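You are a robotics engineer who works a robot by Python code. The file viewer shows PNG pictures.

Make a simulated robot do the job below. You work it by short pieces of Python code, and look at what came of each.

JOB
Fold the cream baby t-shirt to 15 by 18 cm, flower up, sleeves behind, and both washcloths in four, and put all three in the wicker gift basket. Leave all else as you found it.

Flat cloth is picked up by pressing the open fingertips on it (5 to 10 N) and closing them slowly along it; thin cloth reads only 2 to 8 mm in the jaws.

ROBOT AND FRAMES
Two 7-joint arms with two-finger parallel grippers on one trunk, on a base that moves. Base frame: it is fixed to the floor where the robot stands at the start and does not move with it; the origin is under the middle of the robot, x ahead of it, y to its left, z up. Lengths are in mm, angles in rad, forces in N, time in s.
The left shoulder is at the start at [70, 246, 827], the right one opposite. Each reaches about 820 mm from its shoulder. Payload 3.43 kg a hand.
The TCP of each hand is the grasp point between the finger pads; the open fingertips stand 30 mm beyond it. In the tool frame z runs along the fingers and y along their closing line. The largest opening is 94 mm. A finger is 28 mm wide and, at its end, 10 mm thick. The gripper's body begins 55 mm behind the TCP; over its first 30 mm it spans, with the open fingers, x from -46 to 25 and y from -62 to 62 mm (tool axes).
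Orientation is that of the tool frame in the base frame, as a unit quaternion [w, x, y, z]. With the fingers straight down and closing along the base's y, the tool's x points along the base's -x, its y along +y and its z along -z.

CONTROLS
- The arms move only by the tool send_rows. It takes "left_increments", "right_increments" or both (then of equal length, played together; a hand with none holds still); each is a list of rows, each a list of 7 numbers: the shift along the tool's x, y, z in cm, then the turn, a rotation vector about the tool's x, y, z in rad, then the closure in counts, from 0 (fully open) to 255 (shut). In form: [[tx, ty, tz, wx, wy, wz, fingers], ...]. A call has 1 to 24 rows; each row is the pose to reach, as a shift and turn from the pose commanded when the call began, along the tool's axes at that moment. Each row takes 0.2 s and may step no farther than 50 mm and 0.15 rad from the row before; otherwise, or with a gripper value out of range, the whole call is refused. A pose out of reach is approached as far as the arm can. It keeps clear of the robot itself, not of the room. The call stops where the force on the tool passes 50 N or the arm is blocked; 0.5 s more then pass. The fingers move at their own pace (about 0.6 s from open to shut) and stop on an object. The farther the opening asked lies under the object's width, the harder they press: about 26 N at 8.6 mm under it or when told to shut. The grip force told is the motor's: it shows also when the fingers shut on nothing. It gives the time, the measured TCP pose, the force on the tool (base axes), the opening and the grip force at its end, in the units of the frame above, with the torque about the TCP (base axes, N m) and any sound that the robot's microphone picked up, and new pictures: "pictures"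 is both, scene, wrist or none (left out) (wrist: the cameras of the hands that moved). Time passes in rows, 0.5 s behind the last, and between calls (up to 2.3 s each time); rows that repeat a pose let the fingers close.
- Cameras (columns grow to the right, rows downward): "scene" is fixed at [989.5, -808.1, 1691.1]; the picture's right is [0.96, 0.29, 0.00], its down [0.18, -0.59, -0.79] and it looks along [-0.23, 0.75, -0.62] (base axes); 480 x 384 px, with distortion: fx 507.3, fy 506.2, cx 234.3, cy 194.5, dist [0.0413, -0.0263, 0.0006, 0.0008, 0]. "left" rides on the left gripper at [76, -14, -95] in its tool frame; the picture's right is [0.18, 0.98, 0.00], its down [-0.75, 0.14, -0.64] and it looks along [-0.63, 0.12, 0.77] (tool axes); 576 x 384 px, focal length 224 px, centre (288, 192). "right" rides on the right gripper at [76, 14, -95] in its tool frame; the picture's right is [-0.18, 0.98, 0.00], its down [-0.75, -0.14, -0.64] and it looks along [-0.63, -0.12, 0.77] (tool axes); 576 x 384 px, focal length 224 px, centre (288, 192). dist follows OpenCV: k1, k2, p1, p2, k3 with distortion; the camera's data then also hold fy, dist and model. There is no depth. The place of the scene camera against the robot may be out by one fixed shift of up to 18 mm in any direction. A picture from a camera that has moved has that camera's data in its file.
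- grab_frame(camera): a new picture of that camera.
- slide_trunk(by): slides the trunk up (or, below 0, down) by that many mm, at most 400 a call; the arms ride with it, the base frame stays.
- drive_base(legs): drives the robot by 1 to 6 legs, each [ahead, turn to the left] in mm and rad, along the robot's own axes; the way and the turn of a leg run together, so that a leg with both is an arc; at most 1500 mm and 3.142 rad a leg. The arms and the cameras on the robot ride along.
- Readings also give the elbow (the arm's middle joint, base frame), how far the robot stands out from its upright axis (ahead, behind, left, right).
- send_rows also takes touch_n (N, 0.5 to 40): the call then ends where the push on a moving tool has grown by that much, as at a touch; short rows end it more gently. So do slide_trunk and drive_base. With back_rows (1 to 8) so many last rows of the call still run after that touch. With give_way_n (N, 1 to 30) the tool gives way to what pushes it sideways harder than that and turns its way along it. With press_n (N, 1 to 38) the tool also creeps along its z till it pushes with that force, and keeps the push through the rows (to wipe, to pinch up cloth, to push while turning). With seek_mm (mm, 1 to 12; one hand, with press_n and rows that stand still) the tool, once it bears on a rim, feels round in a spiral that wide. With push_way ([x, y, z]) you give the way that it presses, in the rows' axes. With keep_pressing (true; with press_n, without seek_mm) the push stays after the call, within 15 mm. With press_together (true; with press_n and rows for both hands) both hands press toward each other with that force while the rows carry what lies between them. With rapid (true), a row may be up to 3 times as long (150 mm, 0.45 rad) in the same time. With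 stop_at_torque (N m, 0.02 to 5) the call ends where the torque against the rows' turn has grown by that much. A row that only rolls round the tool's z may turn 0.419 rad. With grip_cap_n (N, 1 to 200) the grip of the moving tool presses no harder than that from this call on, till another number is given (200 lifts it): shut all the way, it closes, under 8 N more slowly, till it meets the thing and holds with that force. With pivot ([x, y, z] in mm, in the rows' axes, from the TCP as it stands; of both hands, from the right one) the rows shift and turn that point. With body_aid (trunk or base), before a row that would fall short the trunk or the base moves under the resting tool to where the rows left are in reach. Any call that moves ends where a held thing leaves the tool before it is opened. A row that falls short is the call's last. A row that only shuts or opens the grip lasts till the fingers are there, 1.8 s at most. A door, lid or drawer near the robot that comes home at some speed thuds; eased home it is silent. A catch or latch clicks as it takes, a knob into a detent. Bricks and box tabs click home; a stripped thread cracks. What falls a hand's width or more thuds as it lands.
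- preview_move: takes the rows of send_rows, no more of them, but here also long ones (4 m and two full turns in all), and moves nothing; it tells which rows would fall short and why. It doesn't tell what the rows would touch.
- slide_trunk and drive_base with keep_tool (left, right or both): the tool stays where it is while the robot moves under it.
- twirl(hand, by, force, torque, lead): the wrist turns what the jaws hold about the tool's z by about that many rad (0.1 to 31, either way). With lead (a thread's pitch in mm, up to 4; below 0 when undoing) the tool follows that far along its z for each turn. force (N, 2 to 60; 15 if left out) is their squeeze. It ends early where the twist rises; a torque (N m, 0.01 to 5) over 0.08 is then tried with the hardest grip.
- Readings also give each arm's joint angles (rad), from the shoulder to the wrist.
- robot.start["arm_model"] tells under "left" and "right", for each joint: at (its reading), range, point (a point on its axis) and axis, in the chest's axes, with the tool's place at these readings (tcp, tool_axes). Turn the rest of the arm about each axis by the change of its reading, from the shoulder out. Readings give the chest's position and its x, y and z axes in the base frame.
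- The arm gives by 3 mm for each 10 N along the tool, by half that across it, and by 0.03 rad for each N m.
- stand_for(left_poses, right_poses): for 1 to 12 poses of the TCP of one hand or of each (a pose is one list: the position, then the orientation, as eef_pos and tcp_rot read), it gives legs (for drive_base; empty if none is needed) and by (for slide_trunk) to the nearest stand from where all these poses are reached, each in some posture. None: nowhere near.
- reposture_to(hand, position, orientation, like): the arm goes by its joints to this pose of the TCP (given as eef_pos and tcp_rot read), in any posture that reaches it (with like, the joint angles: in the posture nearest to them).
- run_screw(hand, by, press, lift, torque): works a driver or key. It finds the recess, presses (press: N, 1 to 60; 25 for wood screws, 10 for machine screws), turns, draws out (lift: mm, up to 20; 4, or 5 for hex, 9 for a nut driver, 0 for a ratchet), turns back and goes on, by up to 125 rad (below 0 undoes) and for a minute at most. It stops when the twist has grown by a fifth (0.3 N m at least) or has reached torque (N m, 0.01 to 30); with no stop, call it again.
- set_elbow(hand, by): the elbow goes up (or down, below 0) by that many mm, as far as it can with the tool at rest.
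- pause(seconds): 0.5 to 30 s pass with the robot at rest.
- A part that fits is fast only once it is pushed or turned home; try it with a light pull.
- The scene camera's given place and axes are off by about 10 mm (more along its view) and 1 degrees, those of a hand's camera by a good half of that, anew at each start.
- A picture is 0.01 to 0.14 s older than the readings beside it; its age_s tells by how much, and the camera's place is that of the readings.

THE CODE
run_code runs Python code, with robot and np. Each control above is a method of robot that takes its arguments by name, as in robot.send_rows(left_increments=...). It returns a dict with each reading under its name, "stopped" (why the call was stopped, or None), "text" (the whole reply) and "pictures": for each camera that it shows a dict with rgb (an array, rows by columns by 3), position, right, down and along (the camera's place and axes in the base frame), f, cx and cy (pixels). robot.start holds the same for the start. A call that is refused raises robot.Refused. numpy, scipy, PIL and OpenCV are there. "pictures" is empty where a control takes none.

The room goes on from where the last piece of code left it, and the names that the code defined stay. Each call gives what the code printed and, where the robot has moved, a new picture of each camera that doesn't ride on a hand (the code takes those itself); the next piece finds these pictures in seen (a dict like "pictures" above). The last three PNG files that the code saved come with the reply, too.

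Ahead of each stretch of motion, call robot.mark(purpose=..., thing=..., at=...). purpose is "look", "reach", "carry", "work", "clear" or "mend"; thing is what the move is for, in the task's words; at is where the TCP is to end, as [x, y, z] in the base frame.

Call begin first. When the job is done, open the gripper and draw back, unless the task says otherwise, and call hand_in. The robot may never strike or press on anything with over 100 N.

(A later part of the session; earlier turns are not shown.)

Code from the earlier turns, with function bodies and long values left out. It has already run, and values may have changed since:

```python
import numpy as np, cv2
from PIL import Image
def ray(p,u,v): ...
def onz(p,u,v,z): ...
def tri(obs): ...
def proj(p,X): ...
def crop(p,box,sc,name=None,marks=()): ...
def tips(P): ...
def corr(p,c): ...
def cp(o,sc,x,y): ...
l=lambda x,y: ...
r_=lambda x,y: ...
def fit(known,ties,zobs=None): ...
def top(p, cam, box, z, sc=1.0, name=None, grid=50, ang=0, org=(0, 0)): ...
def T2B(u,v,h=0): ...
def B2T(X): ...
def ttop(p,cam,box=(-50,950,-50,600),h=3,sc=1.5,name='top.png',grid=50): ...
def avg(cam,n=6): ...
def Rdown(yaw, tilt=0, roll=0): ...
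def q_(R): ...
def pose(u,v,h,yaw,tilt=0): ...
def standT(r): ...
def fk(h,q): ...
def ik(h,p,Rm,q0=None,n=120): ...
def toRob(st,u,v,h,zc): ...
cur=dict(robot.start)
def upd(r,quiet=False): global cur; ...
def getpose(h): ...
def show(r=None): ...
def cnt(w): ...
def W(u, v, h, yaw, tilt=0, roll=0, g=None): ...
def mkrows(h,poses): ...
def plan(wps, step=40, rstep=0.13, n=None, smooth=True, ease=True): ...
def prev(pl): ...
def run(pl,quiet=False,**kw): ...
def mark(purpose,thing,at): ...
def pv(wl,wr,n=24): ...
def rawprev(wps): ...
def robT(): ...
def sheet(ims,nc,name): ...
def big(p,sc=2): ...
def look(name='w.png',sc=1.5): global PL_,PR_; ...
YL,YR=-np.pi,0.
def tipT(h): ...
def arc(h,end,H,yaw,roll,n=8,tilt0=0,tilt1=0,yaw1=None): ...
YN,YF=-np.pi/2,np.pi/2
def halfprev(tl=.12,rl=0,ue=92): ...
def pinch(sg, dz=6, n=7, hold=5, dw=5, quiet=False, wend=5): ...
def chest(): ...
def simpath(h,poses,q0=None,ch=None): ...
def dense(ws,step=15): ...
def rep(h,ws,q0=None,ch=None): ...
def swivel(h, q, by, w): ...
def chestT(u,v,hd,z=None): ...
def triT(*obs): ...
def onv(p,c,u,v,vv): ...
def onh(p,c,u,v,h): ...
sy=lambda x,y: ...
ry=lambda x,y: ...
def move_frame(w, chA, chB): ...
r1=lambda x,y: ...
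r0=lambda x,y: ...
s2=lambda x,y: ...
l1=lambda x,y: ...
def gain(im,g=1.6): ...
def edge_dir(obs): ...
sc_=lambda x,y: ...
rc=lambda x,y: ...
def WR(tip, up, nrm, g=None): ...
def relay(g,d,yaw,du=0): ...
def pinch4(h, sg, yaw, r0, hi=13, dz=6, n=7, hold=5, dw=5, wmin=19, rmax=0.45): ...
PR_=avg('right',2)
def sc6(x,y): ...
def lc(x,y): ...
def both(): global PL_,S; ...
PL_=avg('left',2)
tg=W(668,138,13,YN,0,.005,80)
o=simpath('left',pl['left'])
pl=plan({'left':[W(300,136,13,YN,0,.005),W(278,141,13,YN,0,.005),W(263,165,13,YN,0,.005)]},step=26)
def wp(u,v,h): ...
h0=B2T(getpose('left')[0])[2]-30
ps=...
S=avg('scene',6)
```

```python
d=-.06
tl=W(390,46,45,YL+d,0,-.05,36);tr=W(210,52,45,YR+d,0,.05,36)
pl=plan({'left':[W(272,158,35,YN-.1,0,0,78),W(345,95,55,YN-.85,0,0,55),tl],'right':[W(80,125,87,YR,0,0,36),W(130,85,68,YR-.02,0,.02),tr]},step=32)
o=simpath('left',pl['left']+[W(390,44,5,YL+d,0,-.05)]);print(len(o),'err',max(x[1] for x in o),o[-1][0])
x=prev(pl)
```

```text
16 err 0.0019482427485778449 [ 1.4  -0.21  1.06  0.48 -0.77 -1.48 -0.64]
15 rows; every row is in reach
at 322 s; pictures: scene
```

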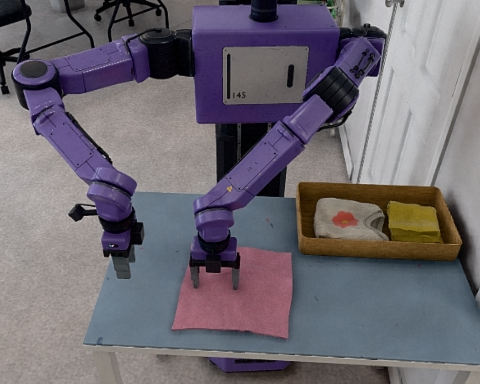

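```python
mark('reach','pink washcloth',W(390,44,5,YL+d,0,-.05)[0])
r=run(pl)
look()
S=avg('scene',3)
a=ttop(PL_,'left',(150,470,0,320),4,2.8,None,20);b=ttop(PR_,'right',(150,470,0,320),4,2.8,None,20)
sheet([gain(a,1.3),b],2,'c.png')
```

```text
stopped: None t 326.0 
 left: tip(T) [391.4  46.5  42.8] F [-0.2, -0.4, 0.2] w 36.0 g 0.1 elbow(T) [565. 305. 358.] q [1.48, -0.12, 1.17, 0.67, -0.82, -1.55, -0.52]
 right: tip(T) [210.2  52.2  44.7] F [-1.1, -0.8, 0.6] w 35.3 g 0.0 elbow(T) [-11. 277. 360.] q [1.45, 0.61, 1.37, 1.34, -1.11, -1.57, -0.21]
["left joints allow a turn about the tool's z of: [2.443, -3.665]", "right joints allow a turn about the tool's z of: [4.363, -2.793]"]
at 326 s; pictures: scene, w.png, c.png
```

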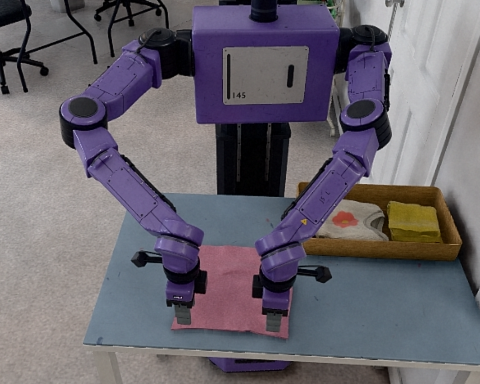

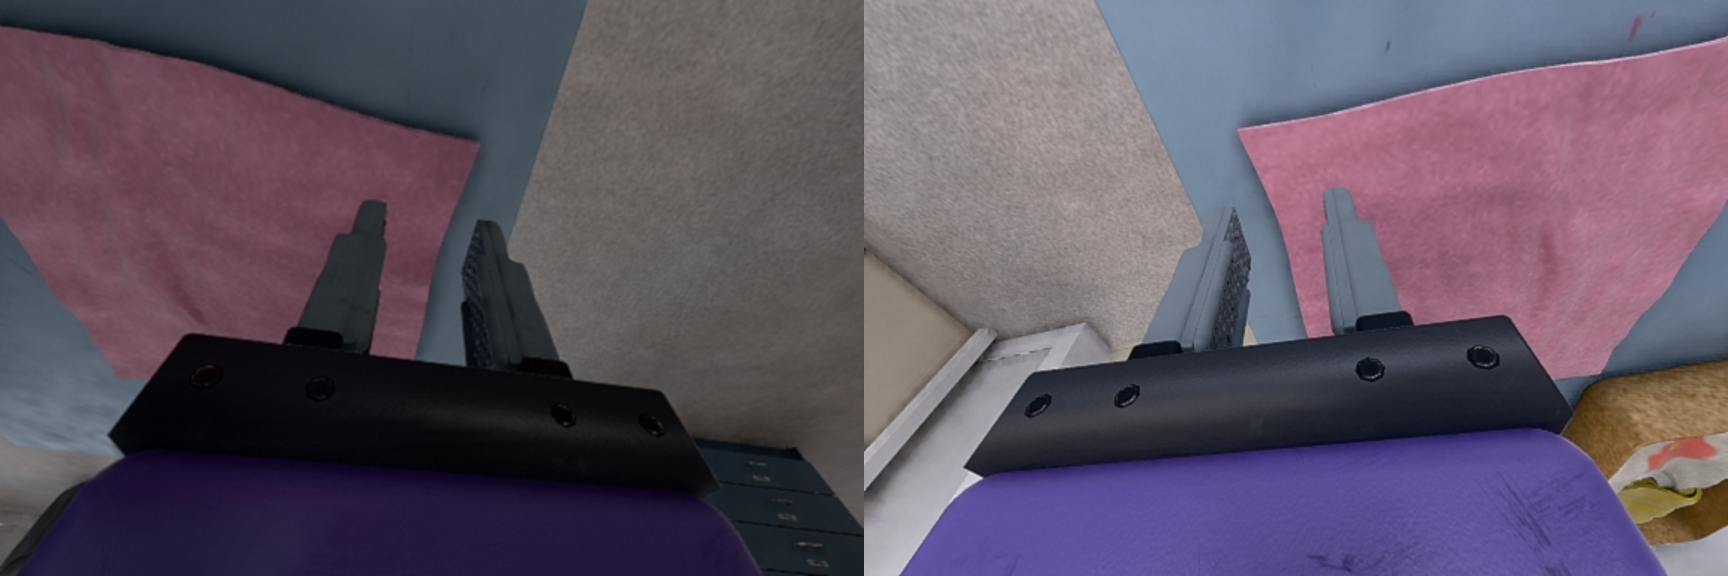

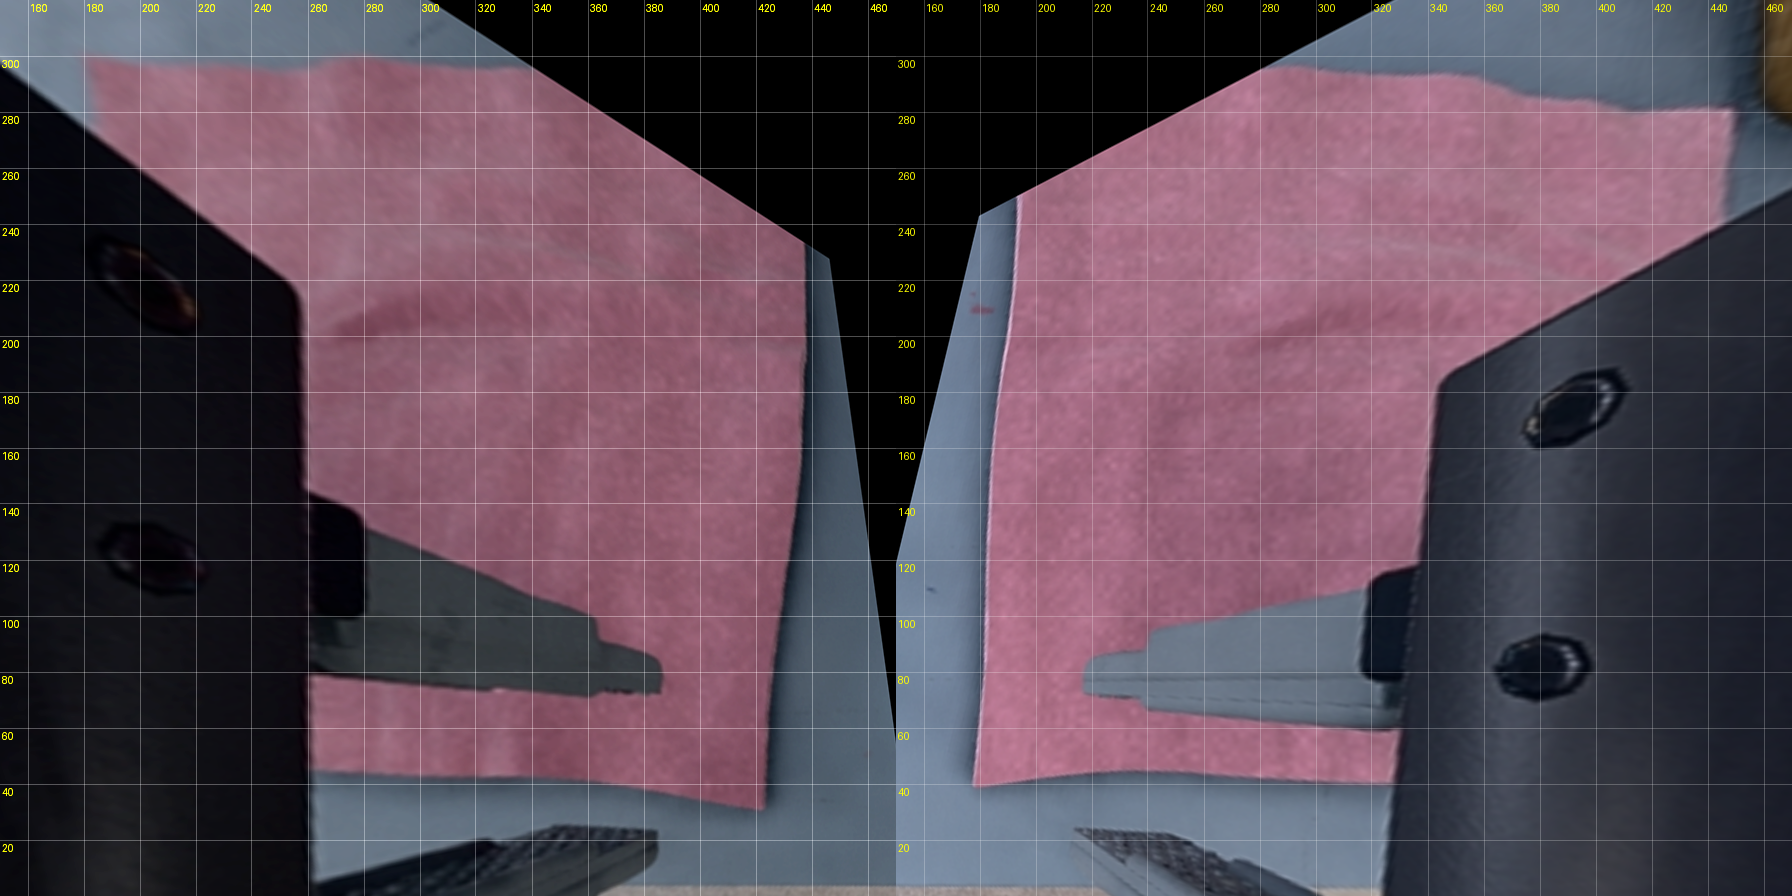

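```python
r=run(plan({'left':[W(391,45.5,14,YL+d,0,-.07,36)],'right':[W(210,51,14,YR-.03,0,.07,36)]},step=18),True)
r=pinch({'left':-1,'right':+1},dz=6,hold=5,n=7)
look()
```

```text
stopped: None t 330.1 
 left: tip(T) [391.4  61.    4.2] F [0.2, -2.7, 7.0] w 6.1 g 9.1 elbow(T) [565. 308. 342.] q [1.43, -0.12, 1.11, 0.68, -0.85, -1.46, -0.55]
 right: tip(T) [210.8  67.    3.2] F [-0.2, -2.9, 6.9] w 4.3 g 26.1 elbow(T) [ -7. 277. 344.] q [1.4, 0.6, 1.32, 1.32, -1.15, -1.47, -0.28]
at 330 s; pictures: scene, w.png
```

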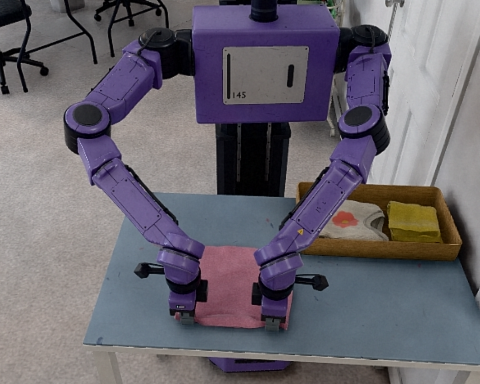

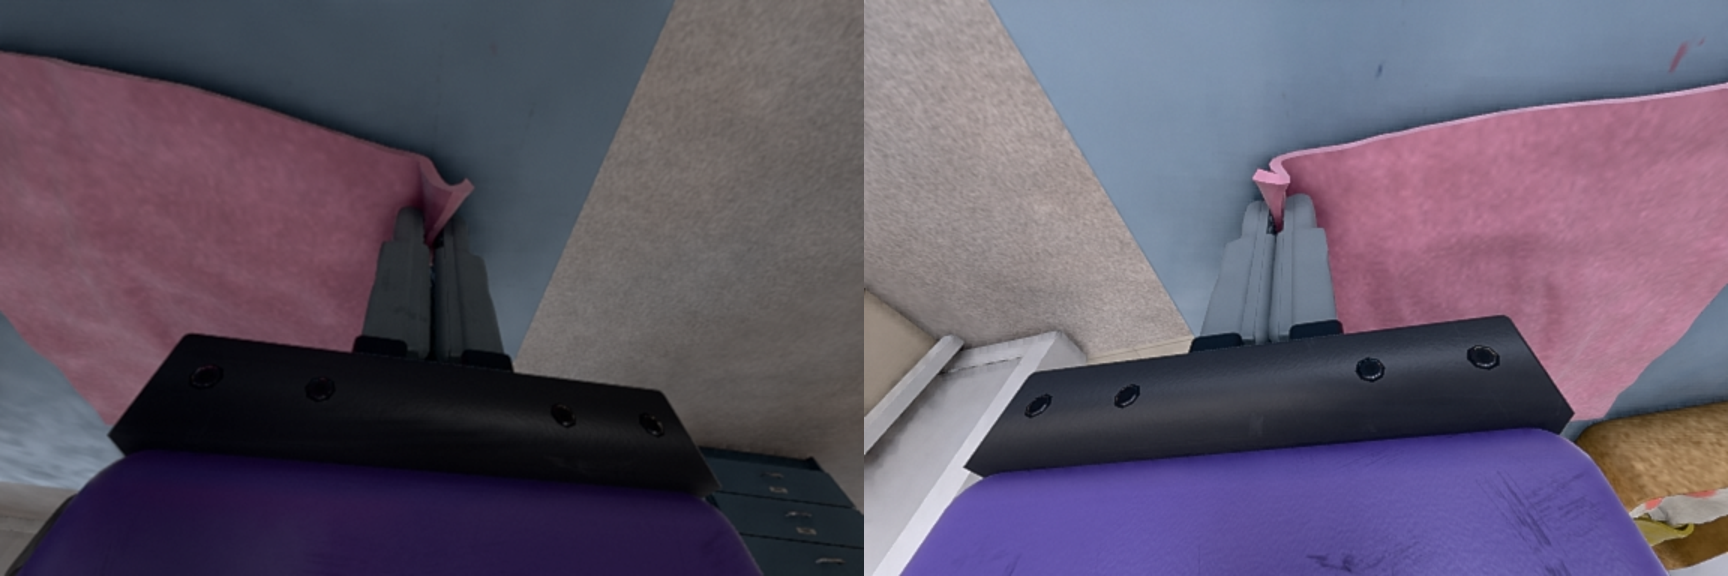

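```python
wl=arc('left',(405,250,18),72,YL+d,.36);wr=arc('right',(225,264,18),72,YR-.03,-.36,yaw1=YR-.07)
pl=plan({'left':wl,'right':wr},step=26)
for h in pl:
    o=simpath(h,pl[h]);print(h,len(o),'err %.3f'%max(x[1] for x in o),o[-1][0],round(max(x[2][0] for x in o)))
x=prev(pl)
if 'every row is in reach' in x['text']:
    mark('work','pink washcloth',wl[-1][0])
    r=run(pl)
    look();S=avg('scene',3)
    a=ttop(PL_,'left',(150,470,80,340),5,2.8,None,20);b=ttop(PR_,'right',(150,470,80,340),5,2.8,None,20)
    sheet([gain(a,1.3),b],2,'c.png')
```

```text
left 13 err 0.000 [ 1.86  0.15  0.79  2.09 -1.85 -1.05  0.71] 669
right 13 err 0.002 [ 1.44  0.88  1.04  2.37 -2.01 -1.56  0.79] -18
13 rows; every row is in reach
stopped: None t 333.2 
 left: tip(T) [404.9 250.9  15.9] F [-1.6, -0.8, 0.6] w 4.3 g 26.0 elbow(T) [651. 312. 454.] q [1.84, 0.16, 0.8, 2.08, -1.84, -1.07, 0.7]
 right: tip(T) [225.5 264.8  15.8] F [-1.0, -0.8, 1.3] w 4.3 g 25.9 elbow(T) [-77. 319. 354.] q [1.43, 0.87, 1.04, 2.37, -2.01, -1.56, 0.79]
["left joints allow a turn about the tool's z of: [3.316, -2.443]", "right joints allow a turn about the tool's z of: [2.269, -4.712]"]
at 333 s; pictures: scene, w.png, c.png
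```

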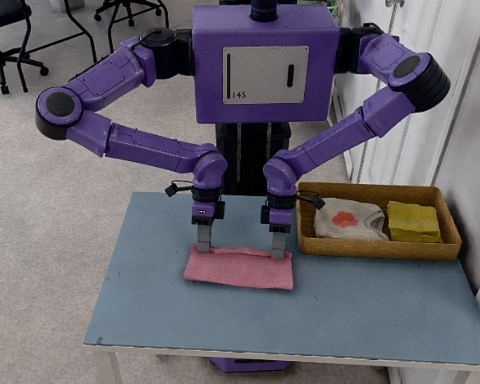

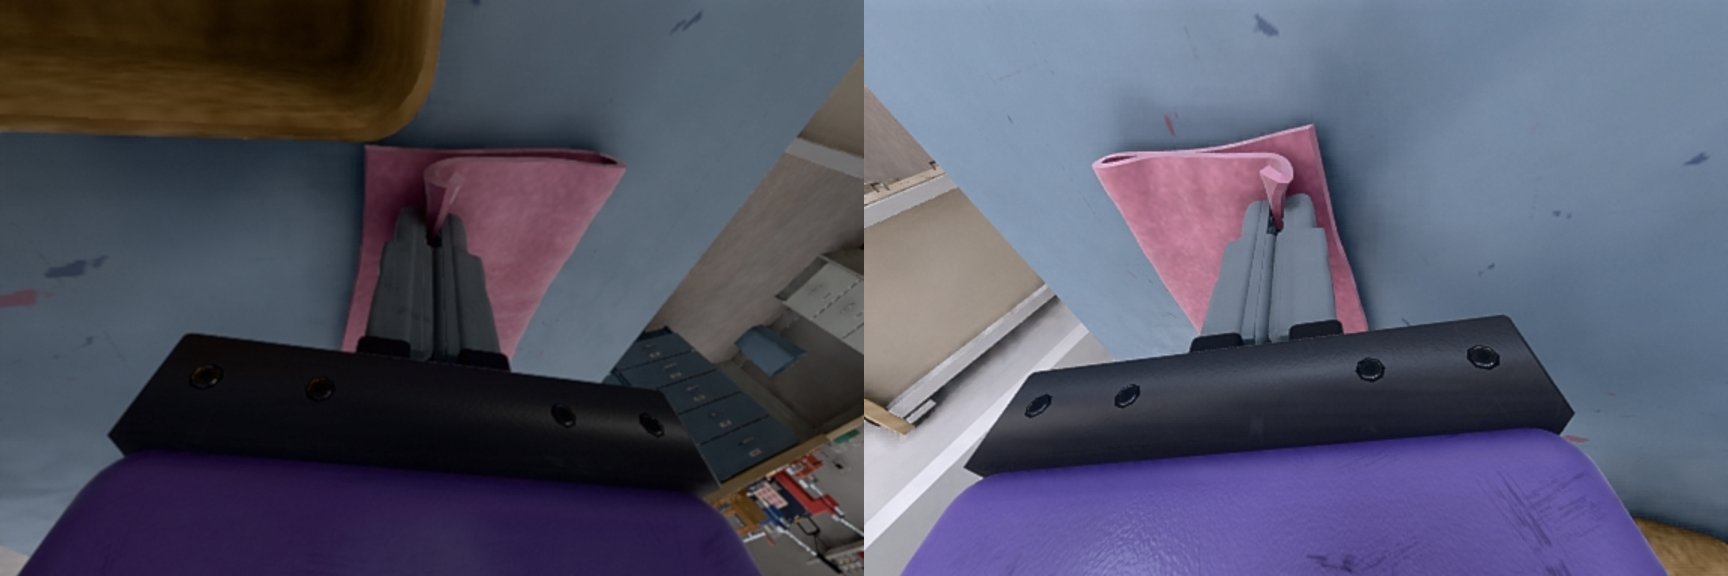

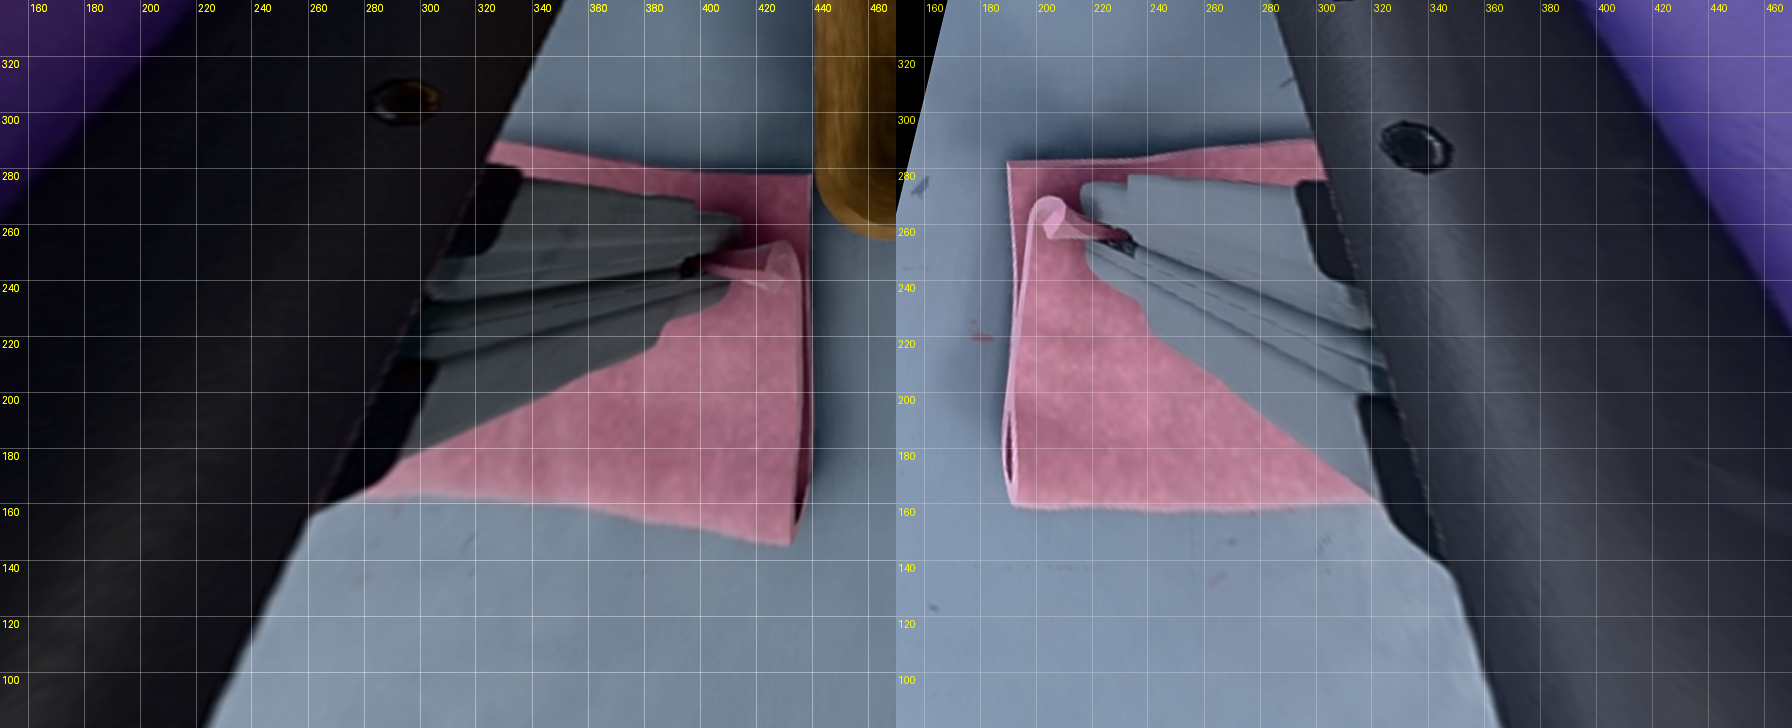

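```python
yr=YR-.05
wl=[W(405,250,20,YL+d,0,.36,0),W(405,249,17,YL+d,0,.36,0),W(405,253,16,YL+d,0,.3,13),W(405,267,16,YL+d,0,.08,40)]
wr=[W(225,254,27,yr,0,-.36,0),W(224,252,17,yr,0,-.36,0),W(224,256,16,yr,0,-.3,13),W(224,270,16,yr,0,-.08,40)]
r=run(plan({'left':wl,'right':wr},step=8,rstep=.09),True)
tl=W(430,255,110,YL+.3,0,0,46);tr=W(200,228,52,YN,0,.12,40)
mark('clear','pink washcloth',tr[0])
pl=plan({'left':[W(405,268,42,YL+d,0,.05,42),W(440,250,110,YL+.6,0,0,46),W(600,215,135,YN,0,0,50)],'right':[W(224,271,42,yr,0,-.05,40),W(212,252,62,YR-.6,0,.03,40),tr]},step=36)
for h in pl:
    o=simpath(h,pl[h]);print(h,len(o),'err %.3f'%max(x[1] for x in o),o[-1][0],round(max(x[2][0] for x in o)))
r=run(pl)
look();S=avg('scene',5)
a=ttop(S,'scene',(150,470,100,340),7,2.8,None,20);b=ttop(PR_,'right',(150,470,100,340),7,2.8,None,20)
sheet([a,b],2,'c.png')
```

```text
left 15 err 0.002 [ 2.36  0.65  0.52  2.04 -0.86 -1.07  1.09] 778
right 15 err 0.001 [ 1.61  1.06  1.12  2.18 -1.39 -1.31  1.61] -86
stopped: None t 338.9 
 left: tip(T) [599.8 214.5 135.5] F [-0.7, -0.2, 0.2] w 49.3 g 0.0 elbow(T) [777. 422. 548.] q [2.36, 0.65, 0.53, 2.03, -0.85, -1.09, 1.1]
 right: tip(T) [199.4 227.3  52. ] F [-0.8, -0.5, 1.2] w 39.6 g 0.1 elbow(T) [-114.  352.  392.] q [1.62, 1.06, 1.11, 2.18, -1.39, -1.3, 1.61]
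["left joints allow a turn about the tool's z of: [4.363, -3.142]", "right joints allow a turn about the tool's z of: [1.396, -4.538]"]
at 339 s; pictures: scene, w.png, c.png
```

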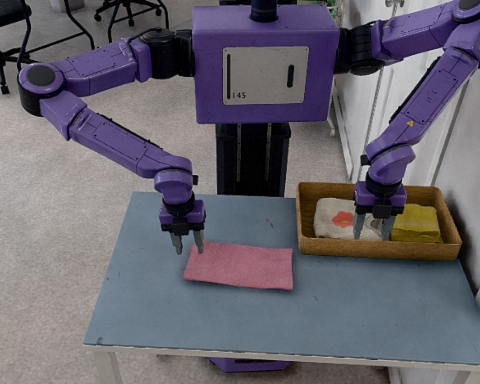

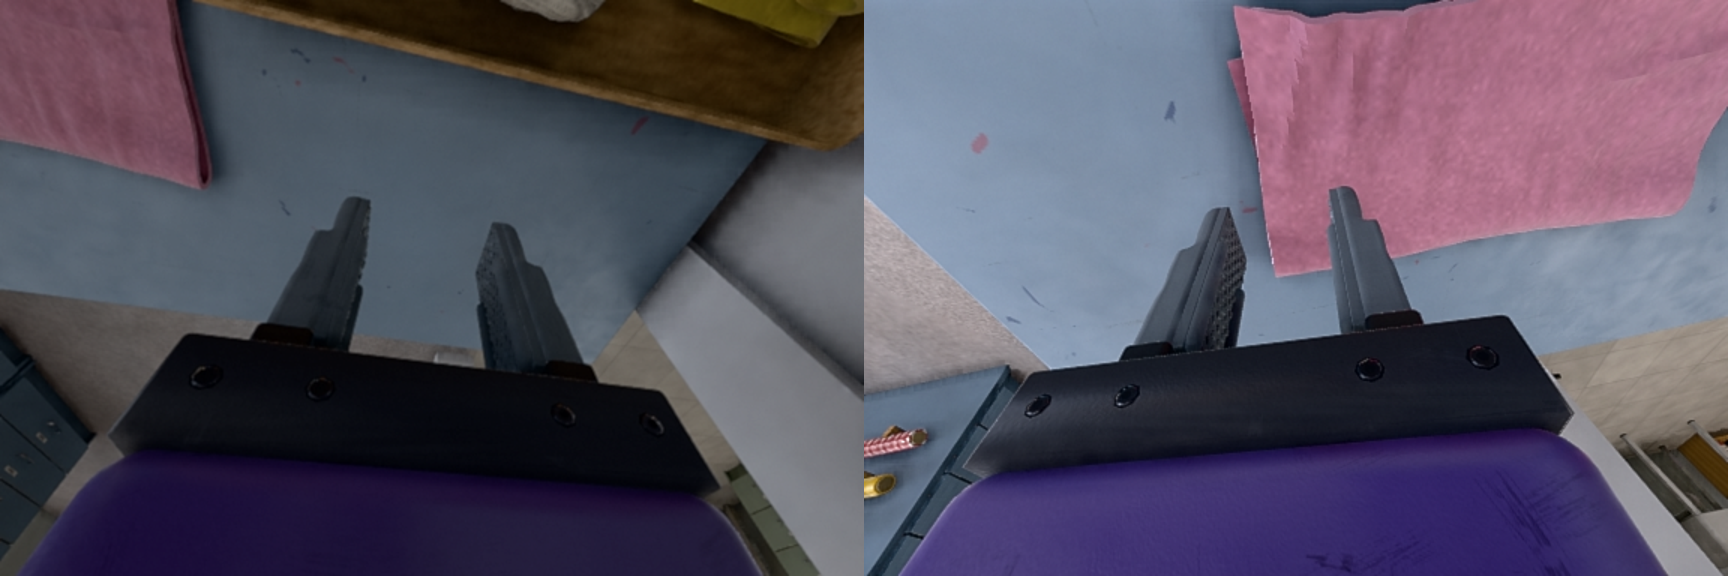

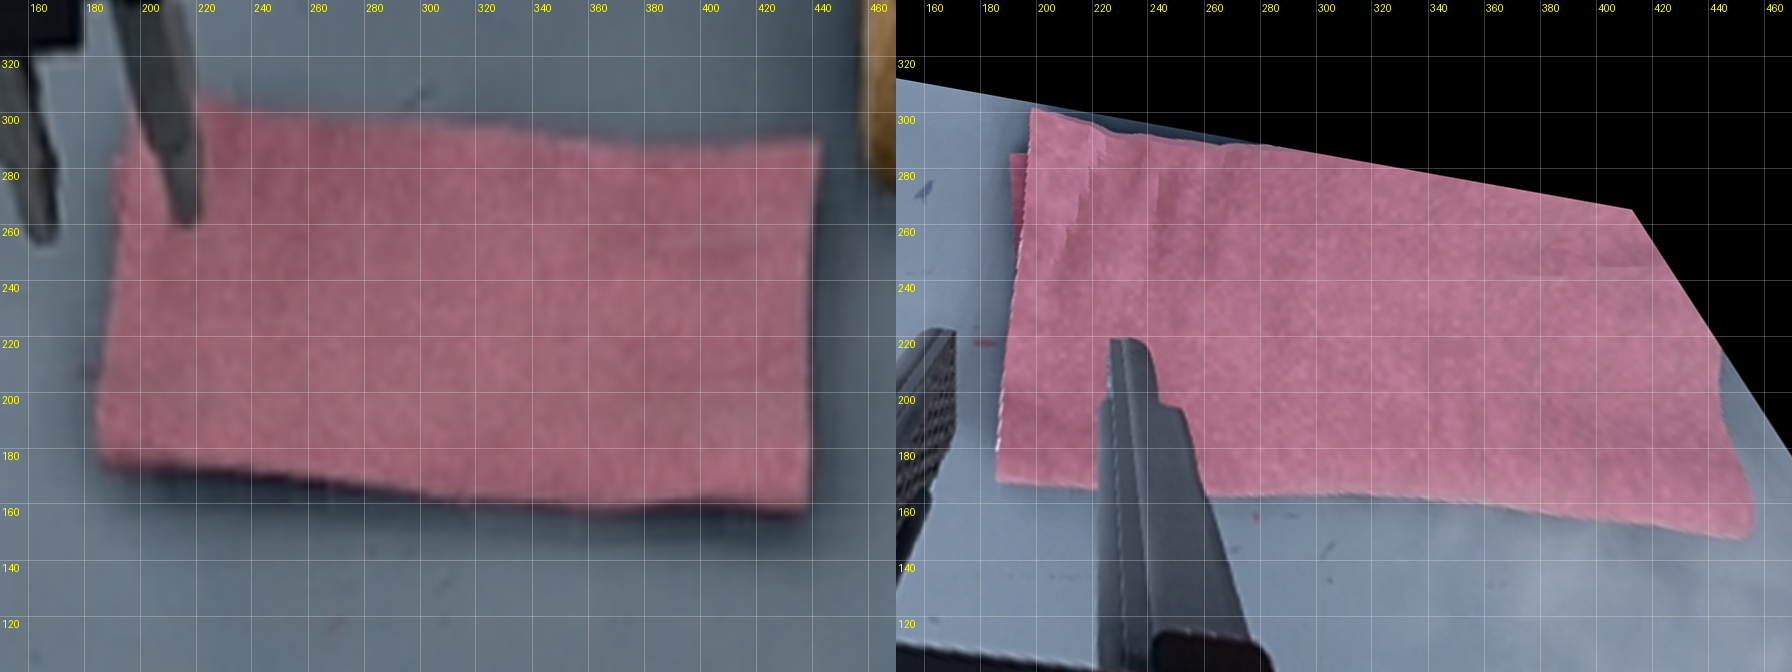

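```python
print(r['text'])
S=avg('scene',4);Image.fromarray(S['rgb'][0:140,340:480]).resize((840,840),Image.BICUBIC).save('c.png')
```

```text
t: 338.9
left_eef_pos: [1036.7, 60.1, 924.2]
left_tcp_rot: [0.0, 0.612, 0.791, 0.004]
left_force: [-0.7, -0.2, 0.2]
left_moment: [0.0, -0.09, 0.0]
left_gripper_width: 49.3
left_grasp_force: 0.0
left_joint angles: [2.36, 0.646, 0.527, 2.033, -0.848, -1.087, 1.103]
left_elbow: [1157.0, 306.0, 1307.0]
right_eef_pos: [642.4, -28.0, 840.5]
right_tcp_rot: [0.038, 0.612, 0.789, 0.047]
right_force: [-0.8, -0.5, 1.2]
right_moment: [0.04, -0.04, 0.0]
right_gripper_width: 39.6
right_grasp_force: 0.1
right_joint angles: [1.625, 1.058, 1.11, 2.178, -1.389, -1.302, 1.606]
right_elbow: [311.0, 15.0, 1151.0]
left joints allow a turn about the tool's z of: [4.363, -3.142]
right joints allow a turn about the tool's z of: [1.396, -4.538]
trunk travel left (down, up): [-735.0, 105.0]
robot x, y, heading: [683.1, 410.0, -1.217]
stands out: [500.0, 270.0, 490.0, 560.0]
chest position: [684.0, 404.7, 1154.7]
chest axes: [[0.3481, -0.9374, -0.0002], [0.9374, 0.3481, 0.0001], [0.0, -0.0002, 1.0]]
at 339 s; pictures: c.png
```

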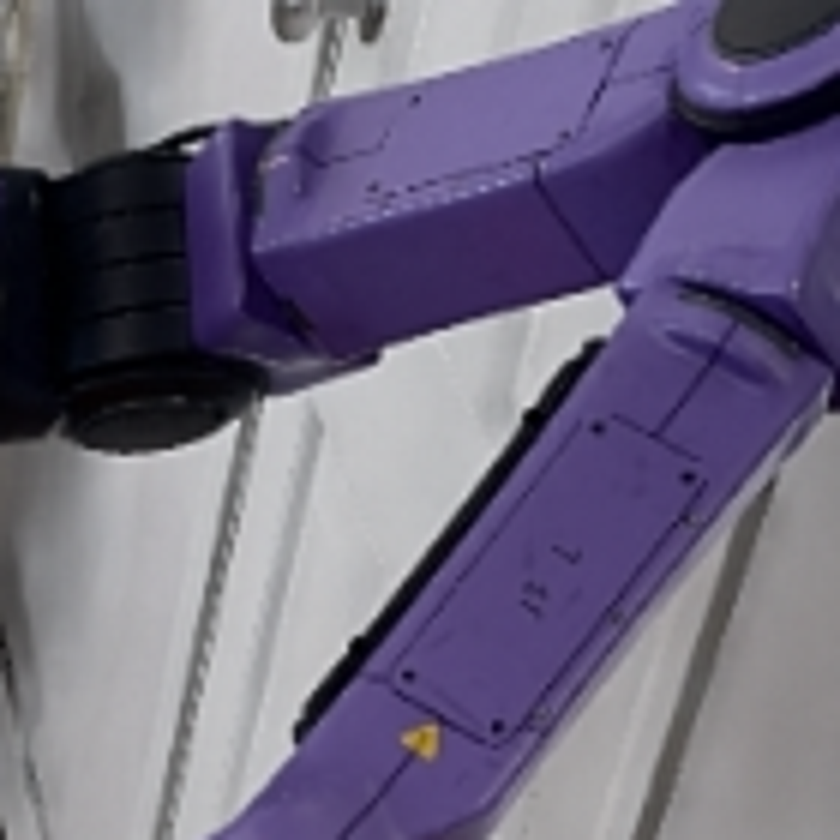

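```python
p,R=getpose('left');w0=(p,R,None)
for by in (50,70):
    q,dz=swivel('left',cur['left_joint angles'],by,w0);print(by,dz,q)
    rep('left',[w0,W(665,200,130,YN),W(325,222,25,YN,0,.2),W(340,222,10,YN,0,.4),W(400,222,185,YN),W(590,265,200,YN/2,0,.22),W(742,385,195,YR,0,.45),W(757,440,130,YR,0,.45),W(757,350,45,YR,0,.36),W(757,335,45,YR,0,.05)],q)
```

```text
50 50.62130712387207 [ 2.5   0.36  0.3   2.03 -0.57 -0.82  0.81]
[665. 200. 130.] q [ 2.49  0.5   0.21  1.95 -0.61 -0.87  0.67] err 0.001 elbow [748. 428. 583.] max u 748
[325. 222.  25.] q [ 1.95 -0.37  0.72  1.43 -0.64 -1.1   1.56] err 0.002 elbow [500. 328. 473.] max u 737
[340. 222.  10.] q [ 1.75 -0.37  0.8   1.28 -0.75 -1.47  1.78] err 0.002 elbow [499. 319. 422.] max u 500
[400. 222. 185.] q [ 2.14  0.29  1.04  1.88 -0.73 -1.33  1.6 ] err 0.002 elbow [680. 352. 537.] max u 680
[590. 265. 200.] q [ 2.48  0.61  0.63  2.1  -0.58 -1.47  2.08] err 0.001 elbow [765. 438. 577.] max u 765
[742. 385. 195.] q [ 2.94  0.61 -0.19  2.21 -0.33 -1.44  2.15] err 0.018 elbow [774. 534. 619.] max u 824
[757. 440. 130.] q [ 2.91  0.68 -0.38  2.33 -0.61 -1.18  2.1 ] err 0.002 elbow [793. 534. 603.] max u 793
[757. 350.  45.] q [ 2.4   0.76 -0.03  2.01 -0.73 -1.04  2.15] err 0.002 elbow [813. 451. 530.] max u 813
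[757. 335.  45.] q [ 2.6   0.79 -0.22  2.2  -1.12 -0.66  2.23] err 0.000 elbow [819. 487. 551.] max u 820
70 70.5133591226053 [ 2.56  0.15  0.19  2.03 -0.26 -0.69  0.52]
[665. 200. 130.] q [ 2.52  0.29  0.08  1.95 -0.31 -0.73  0.39] err 0.002 elbow [695. 416. 606.] max u 695
[325. 222.  25.] q [ 1.95 -0.37  0.72  1.43 -0.64 -1.1   1.56] err 0.002 elbow [500. 328. 473.] max u 684
[340. 222.  10.] q [ 1.75 -0.37  0.8   1.28 -0.75 -1.47  1.78] err 0.002 elbow [499. 319. 422.] max u 500
[400. 222. 185.] q [ 2.14  0.29  1.04  1.88 -0.73 -1.33  1.6 ] err 0.002 elbow [680. 352. 537.] max u 680
[590. 265. 200.] q [ 2.48  0.61  0.63  2.1  -0.58 -1.47  2.08] err 0.001 elbow [765. 438. 577.] max u 765
[742. 385. 195.] q [ 2.94  0.61 -0.19  2.21 -0.33 -1.44  2.15] err 0.018 elbow [774. 534. 619.] max u 824
[757. 440. 130.] q [ 2.91  0.68 -0.38  2.33 -0.61 -1.18  2.1 ] err 0.002 elbow [793. 534. 603.] max u 793
[757. 350.  45.] q [ 2.4   0.76 -0.03  2.01 -0.73 -1.04  2.15] err 0.002 elbow [813. 451. 530.] max u 813
[757. 335.  45.] q [ 2.6   0.79 -0.22  2.2  -1.12 -0.66  2.23] err 0.000 elbow [819. 487. 551.] max u 820
at 339 s; pictures: none, as the robot has not moved
```

```python
def safe(pl,lim=750):
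    ok=True
    for h in pl:
        o=simpath(h,pl[h]);e=max(x[1] for x in o);mu=max(x[2][0] for x in o)
        print(h,len(o),'err %.3f'%e,o[-1][0],'elbow max u',round(mu),'end',o[-1][2].round());ok&=(e<.02 and mu<lim)
    return ok
for tl in (W(590,90,120,YN,0,0,50),W(570,70,110,YN,0,0,50),W(560,70,110,YN,.2,0,50)):
    safe(plan({'left':[tl]}))
p,R=getpose('right');w0=(p,R,None)
rep('right',[w0,W(198,231,15,YN-.09,0,.1),W(320,225,85,YN-.05,0,-.2),W(421,217,22,YN-.03,0,-.42)])
```

```text
left 4 err 0.000 [ 2.04  0.44  0.69  1.46 -0.66 -1.21  0.9 ] elbow max u 768 end [727. 353. 498.]
left 5 err 0.000 [ 1.97  0.35  0.73  1.34 -0.63 -1.23  0.89] elbow max u 767 end [705. 336. 483.]
left 5 err 0.002 [ 2.06  0.4   0.67  1.57 -0.93 -0.94  1.03] elbow max u 768 end [717. 350. 505.]
[198. 231.  15.] q [ 1.55  1.01  1.07  2.14 -1.51 -1.24  1.71] err 0.001 elbow [-106.  343.  379.] max u -106
[320. 225.  85.] q [ 1.73  0.37  1.14  1.87 -1.03 -1.64  2.1 ] err 0.002 elbow [ 55. 256. 429.] max u 55
[421. 217.  22.] q [ 1.53 -0.19  1.07  1.21 -0.87 -1.84  2.09] err 0.000 elbow [215. 272. 371.] max u 215
at 339 s; pictures: none, as the robot has not moved
```

```python
tg=W(198.5,231,15,YN-.09,0,.14,38)
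pl=plan({'left':[W(575,75,110,YN,0,0,50)],'right':[tg]},step=32)
if safe(pl,778):
    mark('reach','pink washcloth',tg[0])
    r=run(pl)
    r=pinch({'right':+1},dz=5,hold=5,n=7)
    PR_=avg('right',3);S=avg('scene',4)
    im1=Image.fromarray(PR_['rgb'][0:220,170:390]).resize((880,880),Image.BICUBIC)
    im2=Image.fromarray(S['rgb'][215:305,165:305]).resize((980,630),Image.BICUBIC)
    im=Image.new('RGB',(1860,880));im.paste(im1,(0,0));im.paste(im2,(880,0));im.save('c.png')
```

```text
left 6 err 0.000 [ 1.98  0.37  0.72  1.37 -0.64 -1.22  0.89] elbow max u 770 end [710. 340. 486.]
right 6 err 0.000 [ 1.54  1.04  1.08  2.14 -1.52 -1.19  1.67] elbow max u -112 end [-112.  350.  377.]
stopped: None t 340.6 
 left: tip(T) [575.   74.9 110.2] F [-1.1, -0.2, 0.5] w 49.3 g 0.0 elbow(T) [708. 339. 488.] q [1.98, 0.37, 0.71, 1.37, -0.63, -1.21, 0.89]
 right: tip(T) [198.3 231.8  15.2] F [-0.8, -1.0, 1.2] w 39.6 g 0.1 elbow(T) [-113.  350.  375.] q [1.52, 1.05, 1.1, 2.14, -1.52, -1.21, 1.68]
["left joints allow a turn about the tool's z of: [4.189, -2.967]", "right joints allow a turn about the tool's z of: [1.222, -4.538]"]
stopped: None t 343.6 
 left: tip(T) [574.9  75.3 110.4] F [-1.1, -0.1, 0.5] w 49.3 g 0.0 elbow(T) [708. 339. 488.] q [1.98, 0.37, 0.71, 1.37, -0.63, -1.21, 0.89]
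 right: tip(T) [216.6 229.7   6. ] F [-2.5, -1.5, 5.8] w 10.4 g 24.3 elbow(T) [-97. 335. 372.] q [1.51, 0.97, 1.09, 2.1, -1.55, -1.18, 1.72]
at 344 s; pictures: scene, c.png
```

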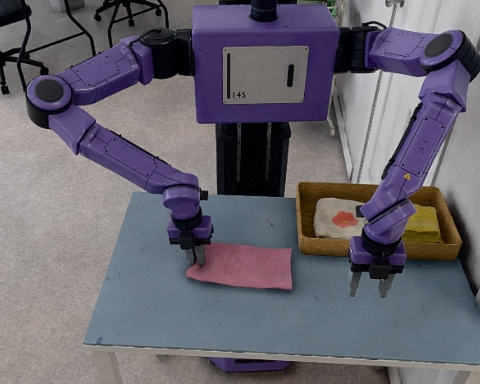

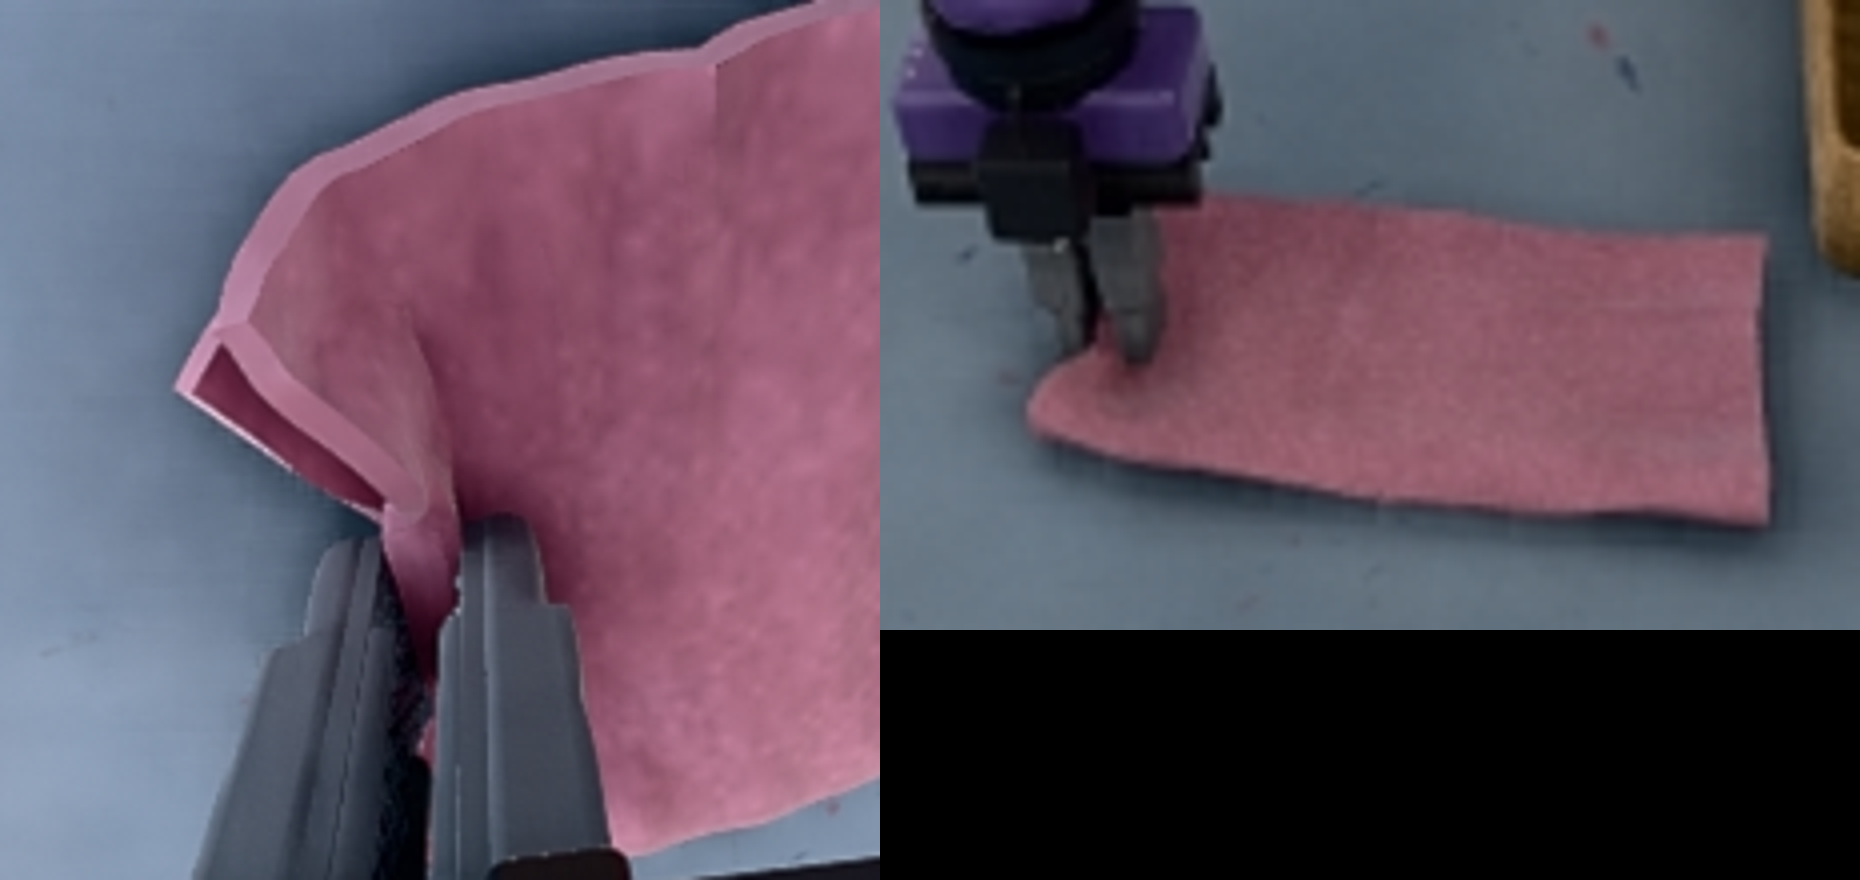

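```python
c1=onh(S,'scene',165+(1768-880)/7,215+236/7,8);c2=onh(S,'scene',165+(1768-880)/7,215+524/7,6);print(c1,c2)
ue=(c1[0]+c2[0])/2;ve=c2[1]+60
def arc2(h,end,H,yaw0,yaw1,roll0,roll1,n=10):
    a=tipT(h);e=np.array(end,float);ws=[]
    for i in range(1,n+1):
        f=i/n;s=.7*f+.3*(1-np.cos(np.pi*f))/2;x=a+(e-a)*s;x[2]=a[2]+(e[2]-a[2])*f+H*np.sin(np.pi*f)
        ws.append(W(*x,yaw0+(yaw1-yaw0)*f,0,roll0+(roll1-roll0)*f))
    return ws
ws=arc2('right',(ue-17,ve,23),68,YN-.09,YN-.03,.14,-.42)
pl=plan({'right':ws},step=24)
print(ue,ve)
if safe(pl) and 425<ue<445 and 205<ve<228:
    mark('work','pink washcloth',ws[-1][0])
    r=run(pl)
    S=avg('scene',4);PR_=avg('right',2)
    big(PR_,2).save('w.png')
    a=ttop(S,'scene',(280,500,120,330),8,4,None,20);b=ttop(PR_,'right',(280,500,120,330),6,4,None,20)
    sheet([a,b],2,'c.png')
```

```text
[442. 287.   8.] [437. 158.   6.]
439.5 218.0
right 13 err 0.000 [ 1.53 -0.2   1.07  1.2  -0.86 -1.83  2.09] elbow max u 217 end [217. 274. 373.]
stopped: None t 346.7 
 left: tip(T) [574.9  74.9 110.2] F [-0.5, 0.0, 0.4] w 49.3 g 0.1 elbow(T) [709. 340. 488.] q [1.99, 0.37, 0.71, 1.37, -0.63, -1.21, 0.89]
 right: tip(T) [422.4 218.4  20.7] F [-0.5, -0.3, 1.3] w 10.4 g 24.5 elbow(T) [217. 274. 371.] q [1.53, -0.2, 1.07, 1.2, -0.86, -1.83, 2.08]
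["right joints allow a turn about the tool's z of: [1.047, -5.585]"]
at 347 s; pictures: scene, w.png, c.png
```

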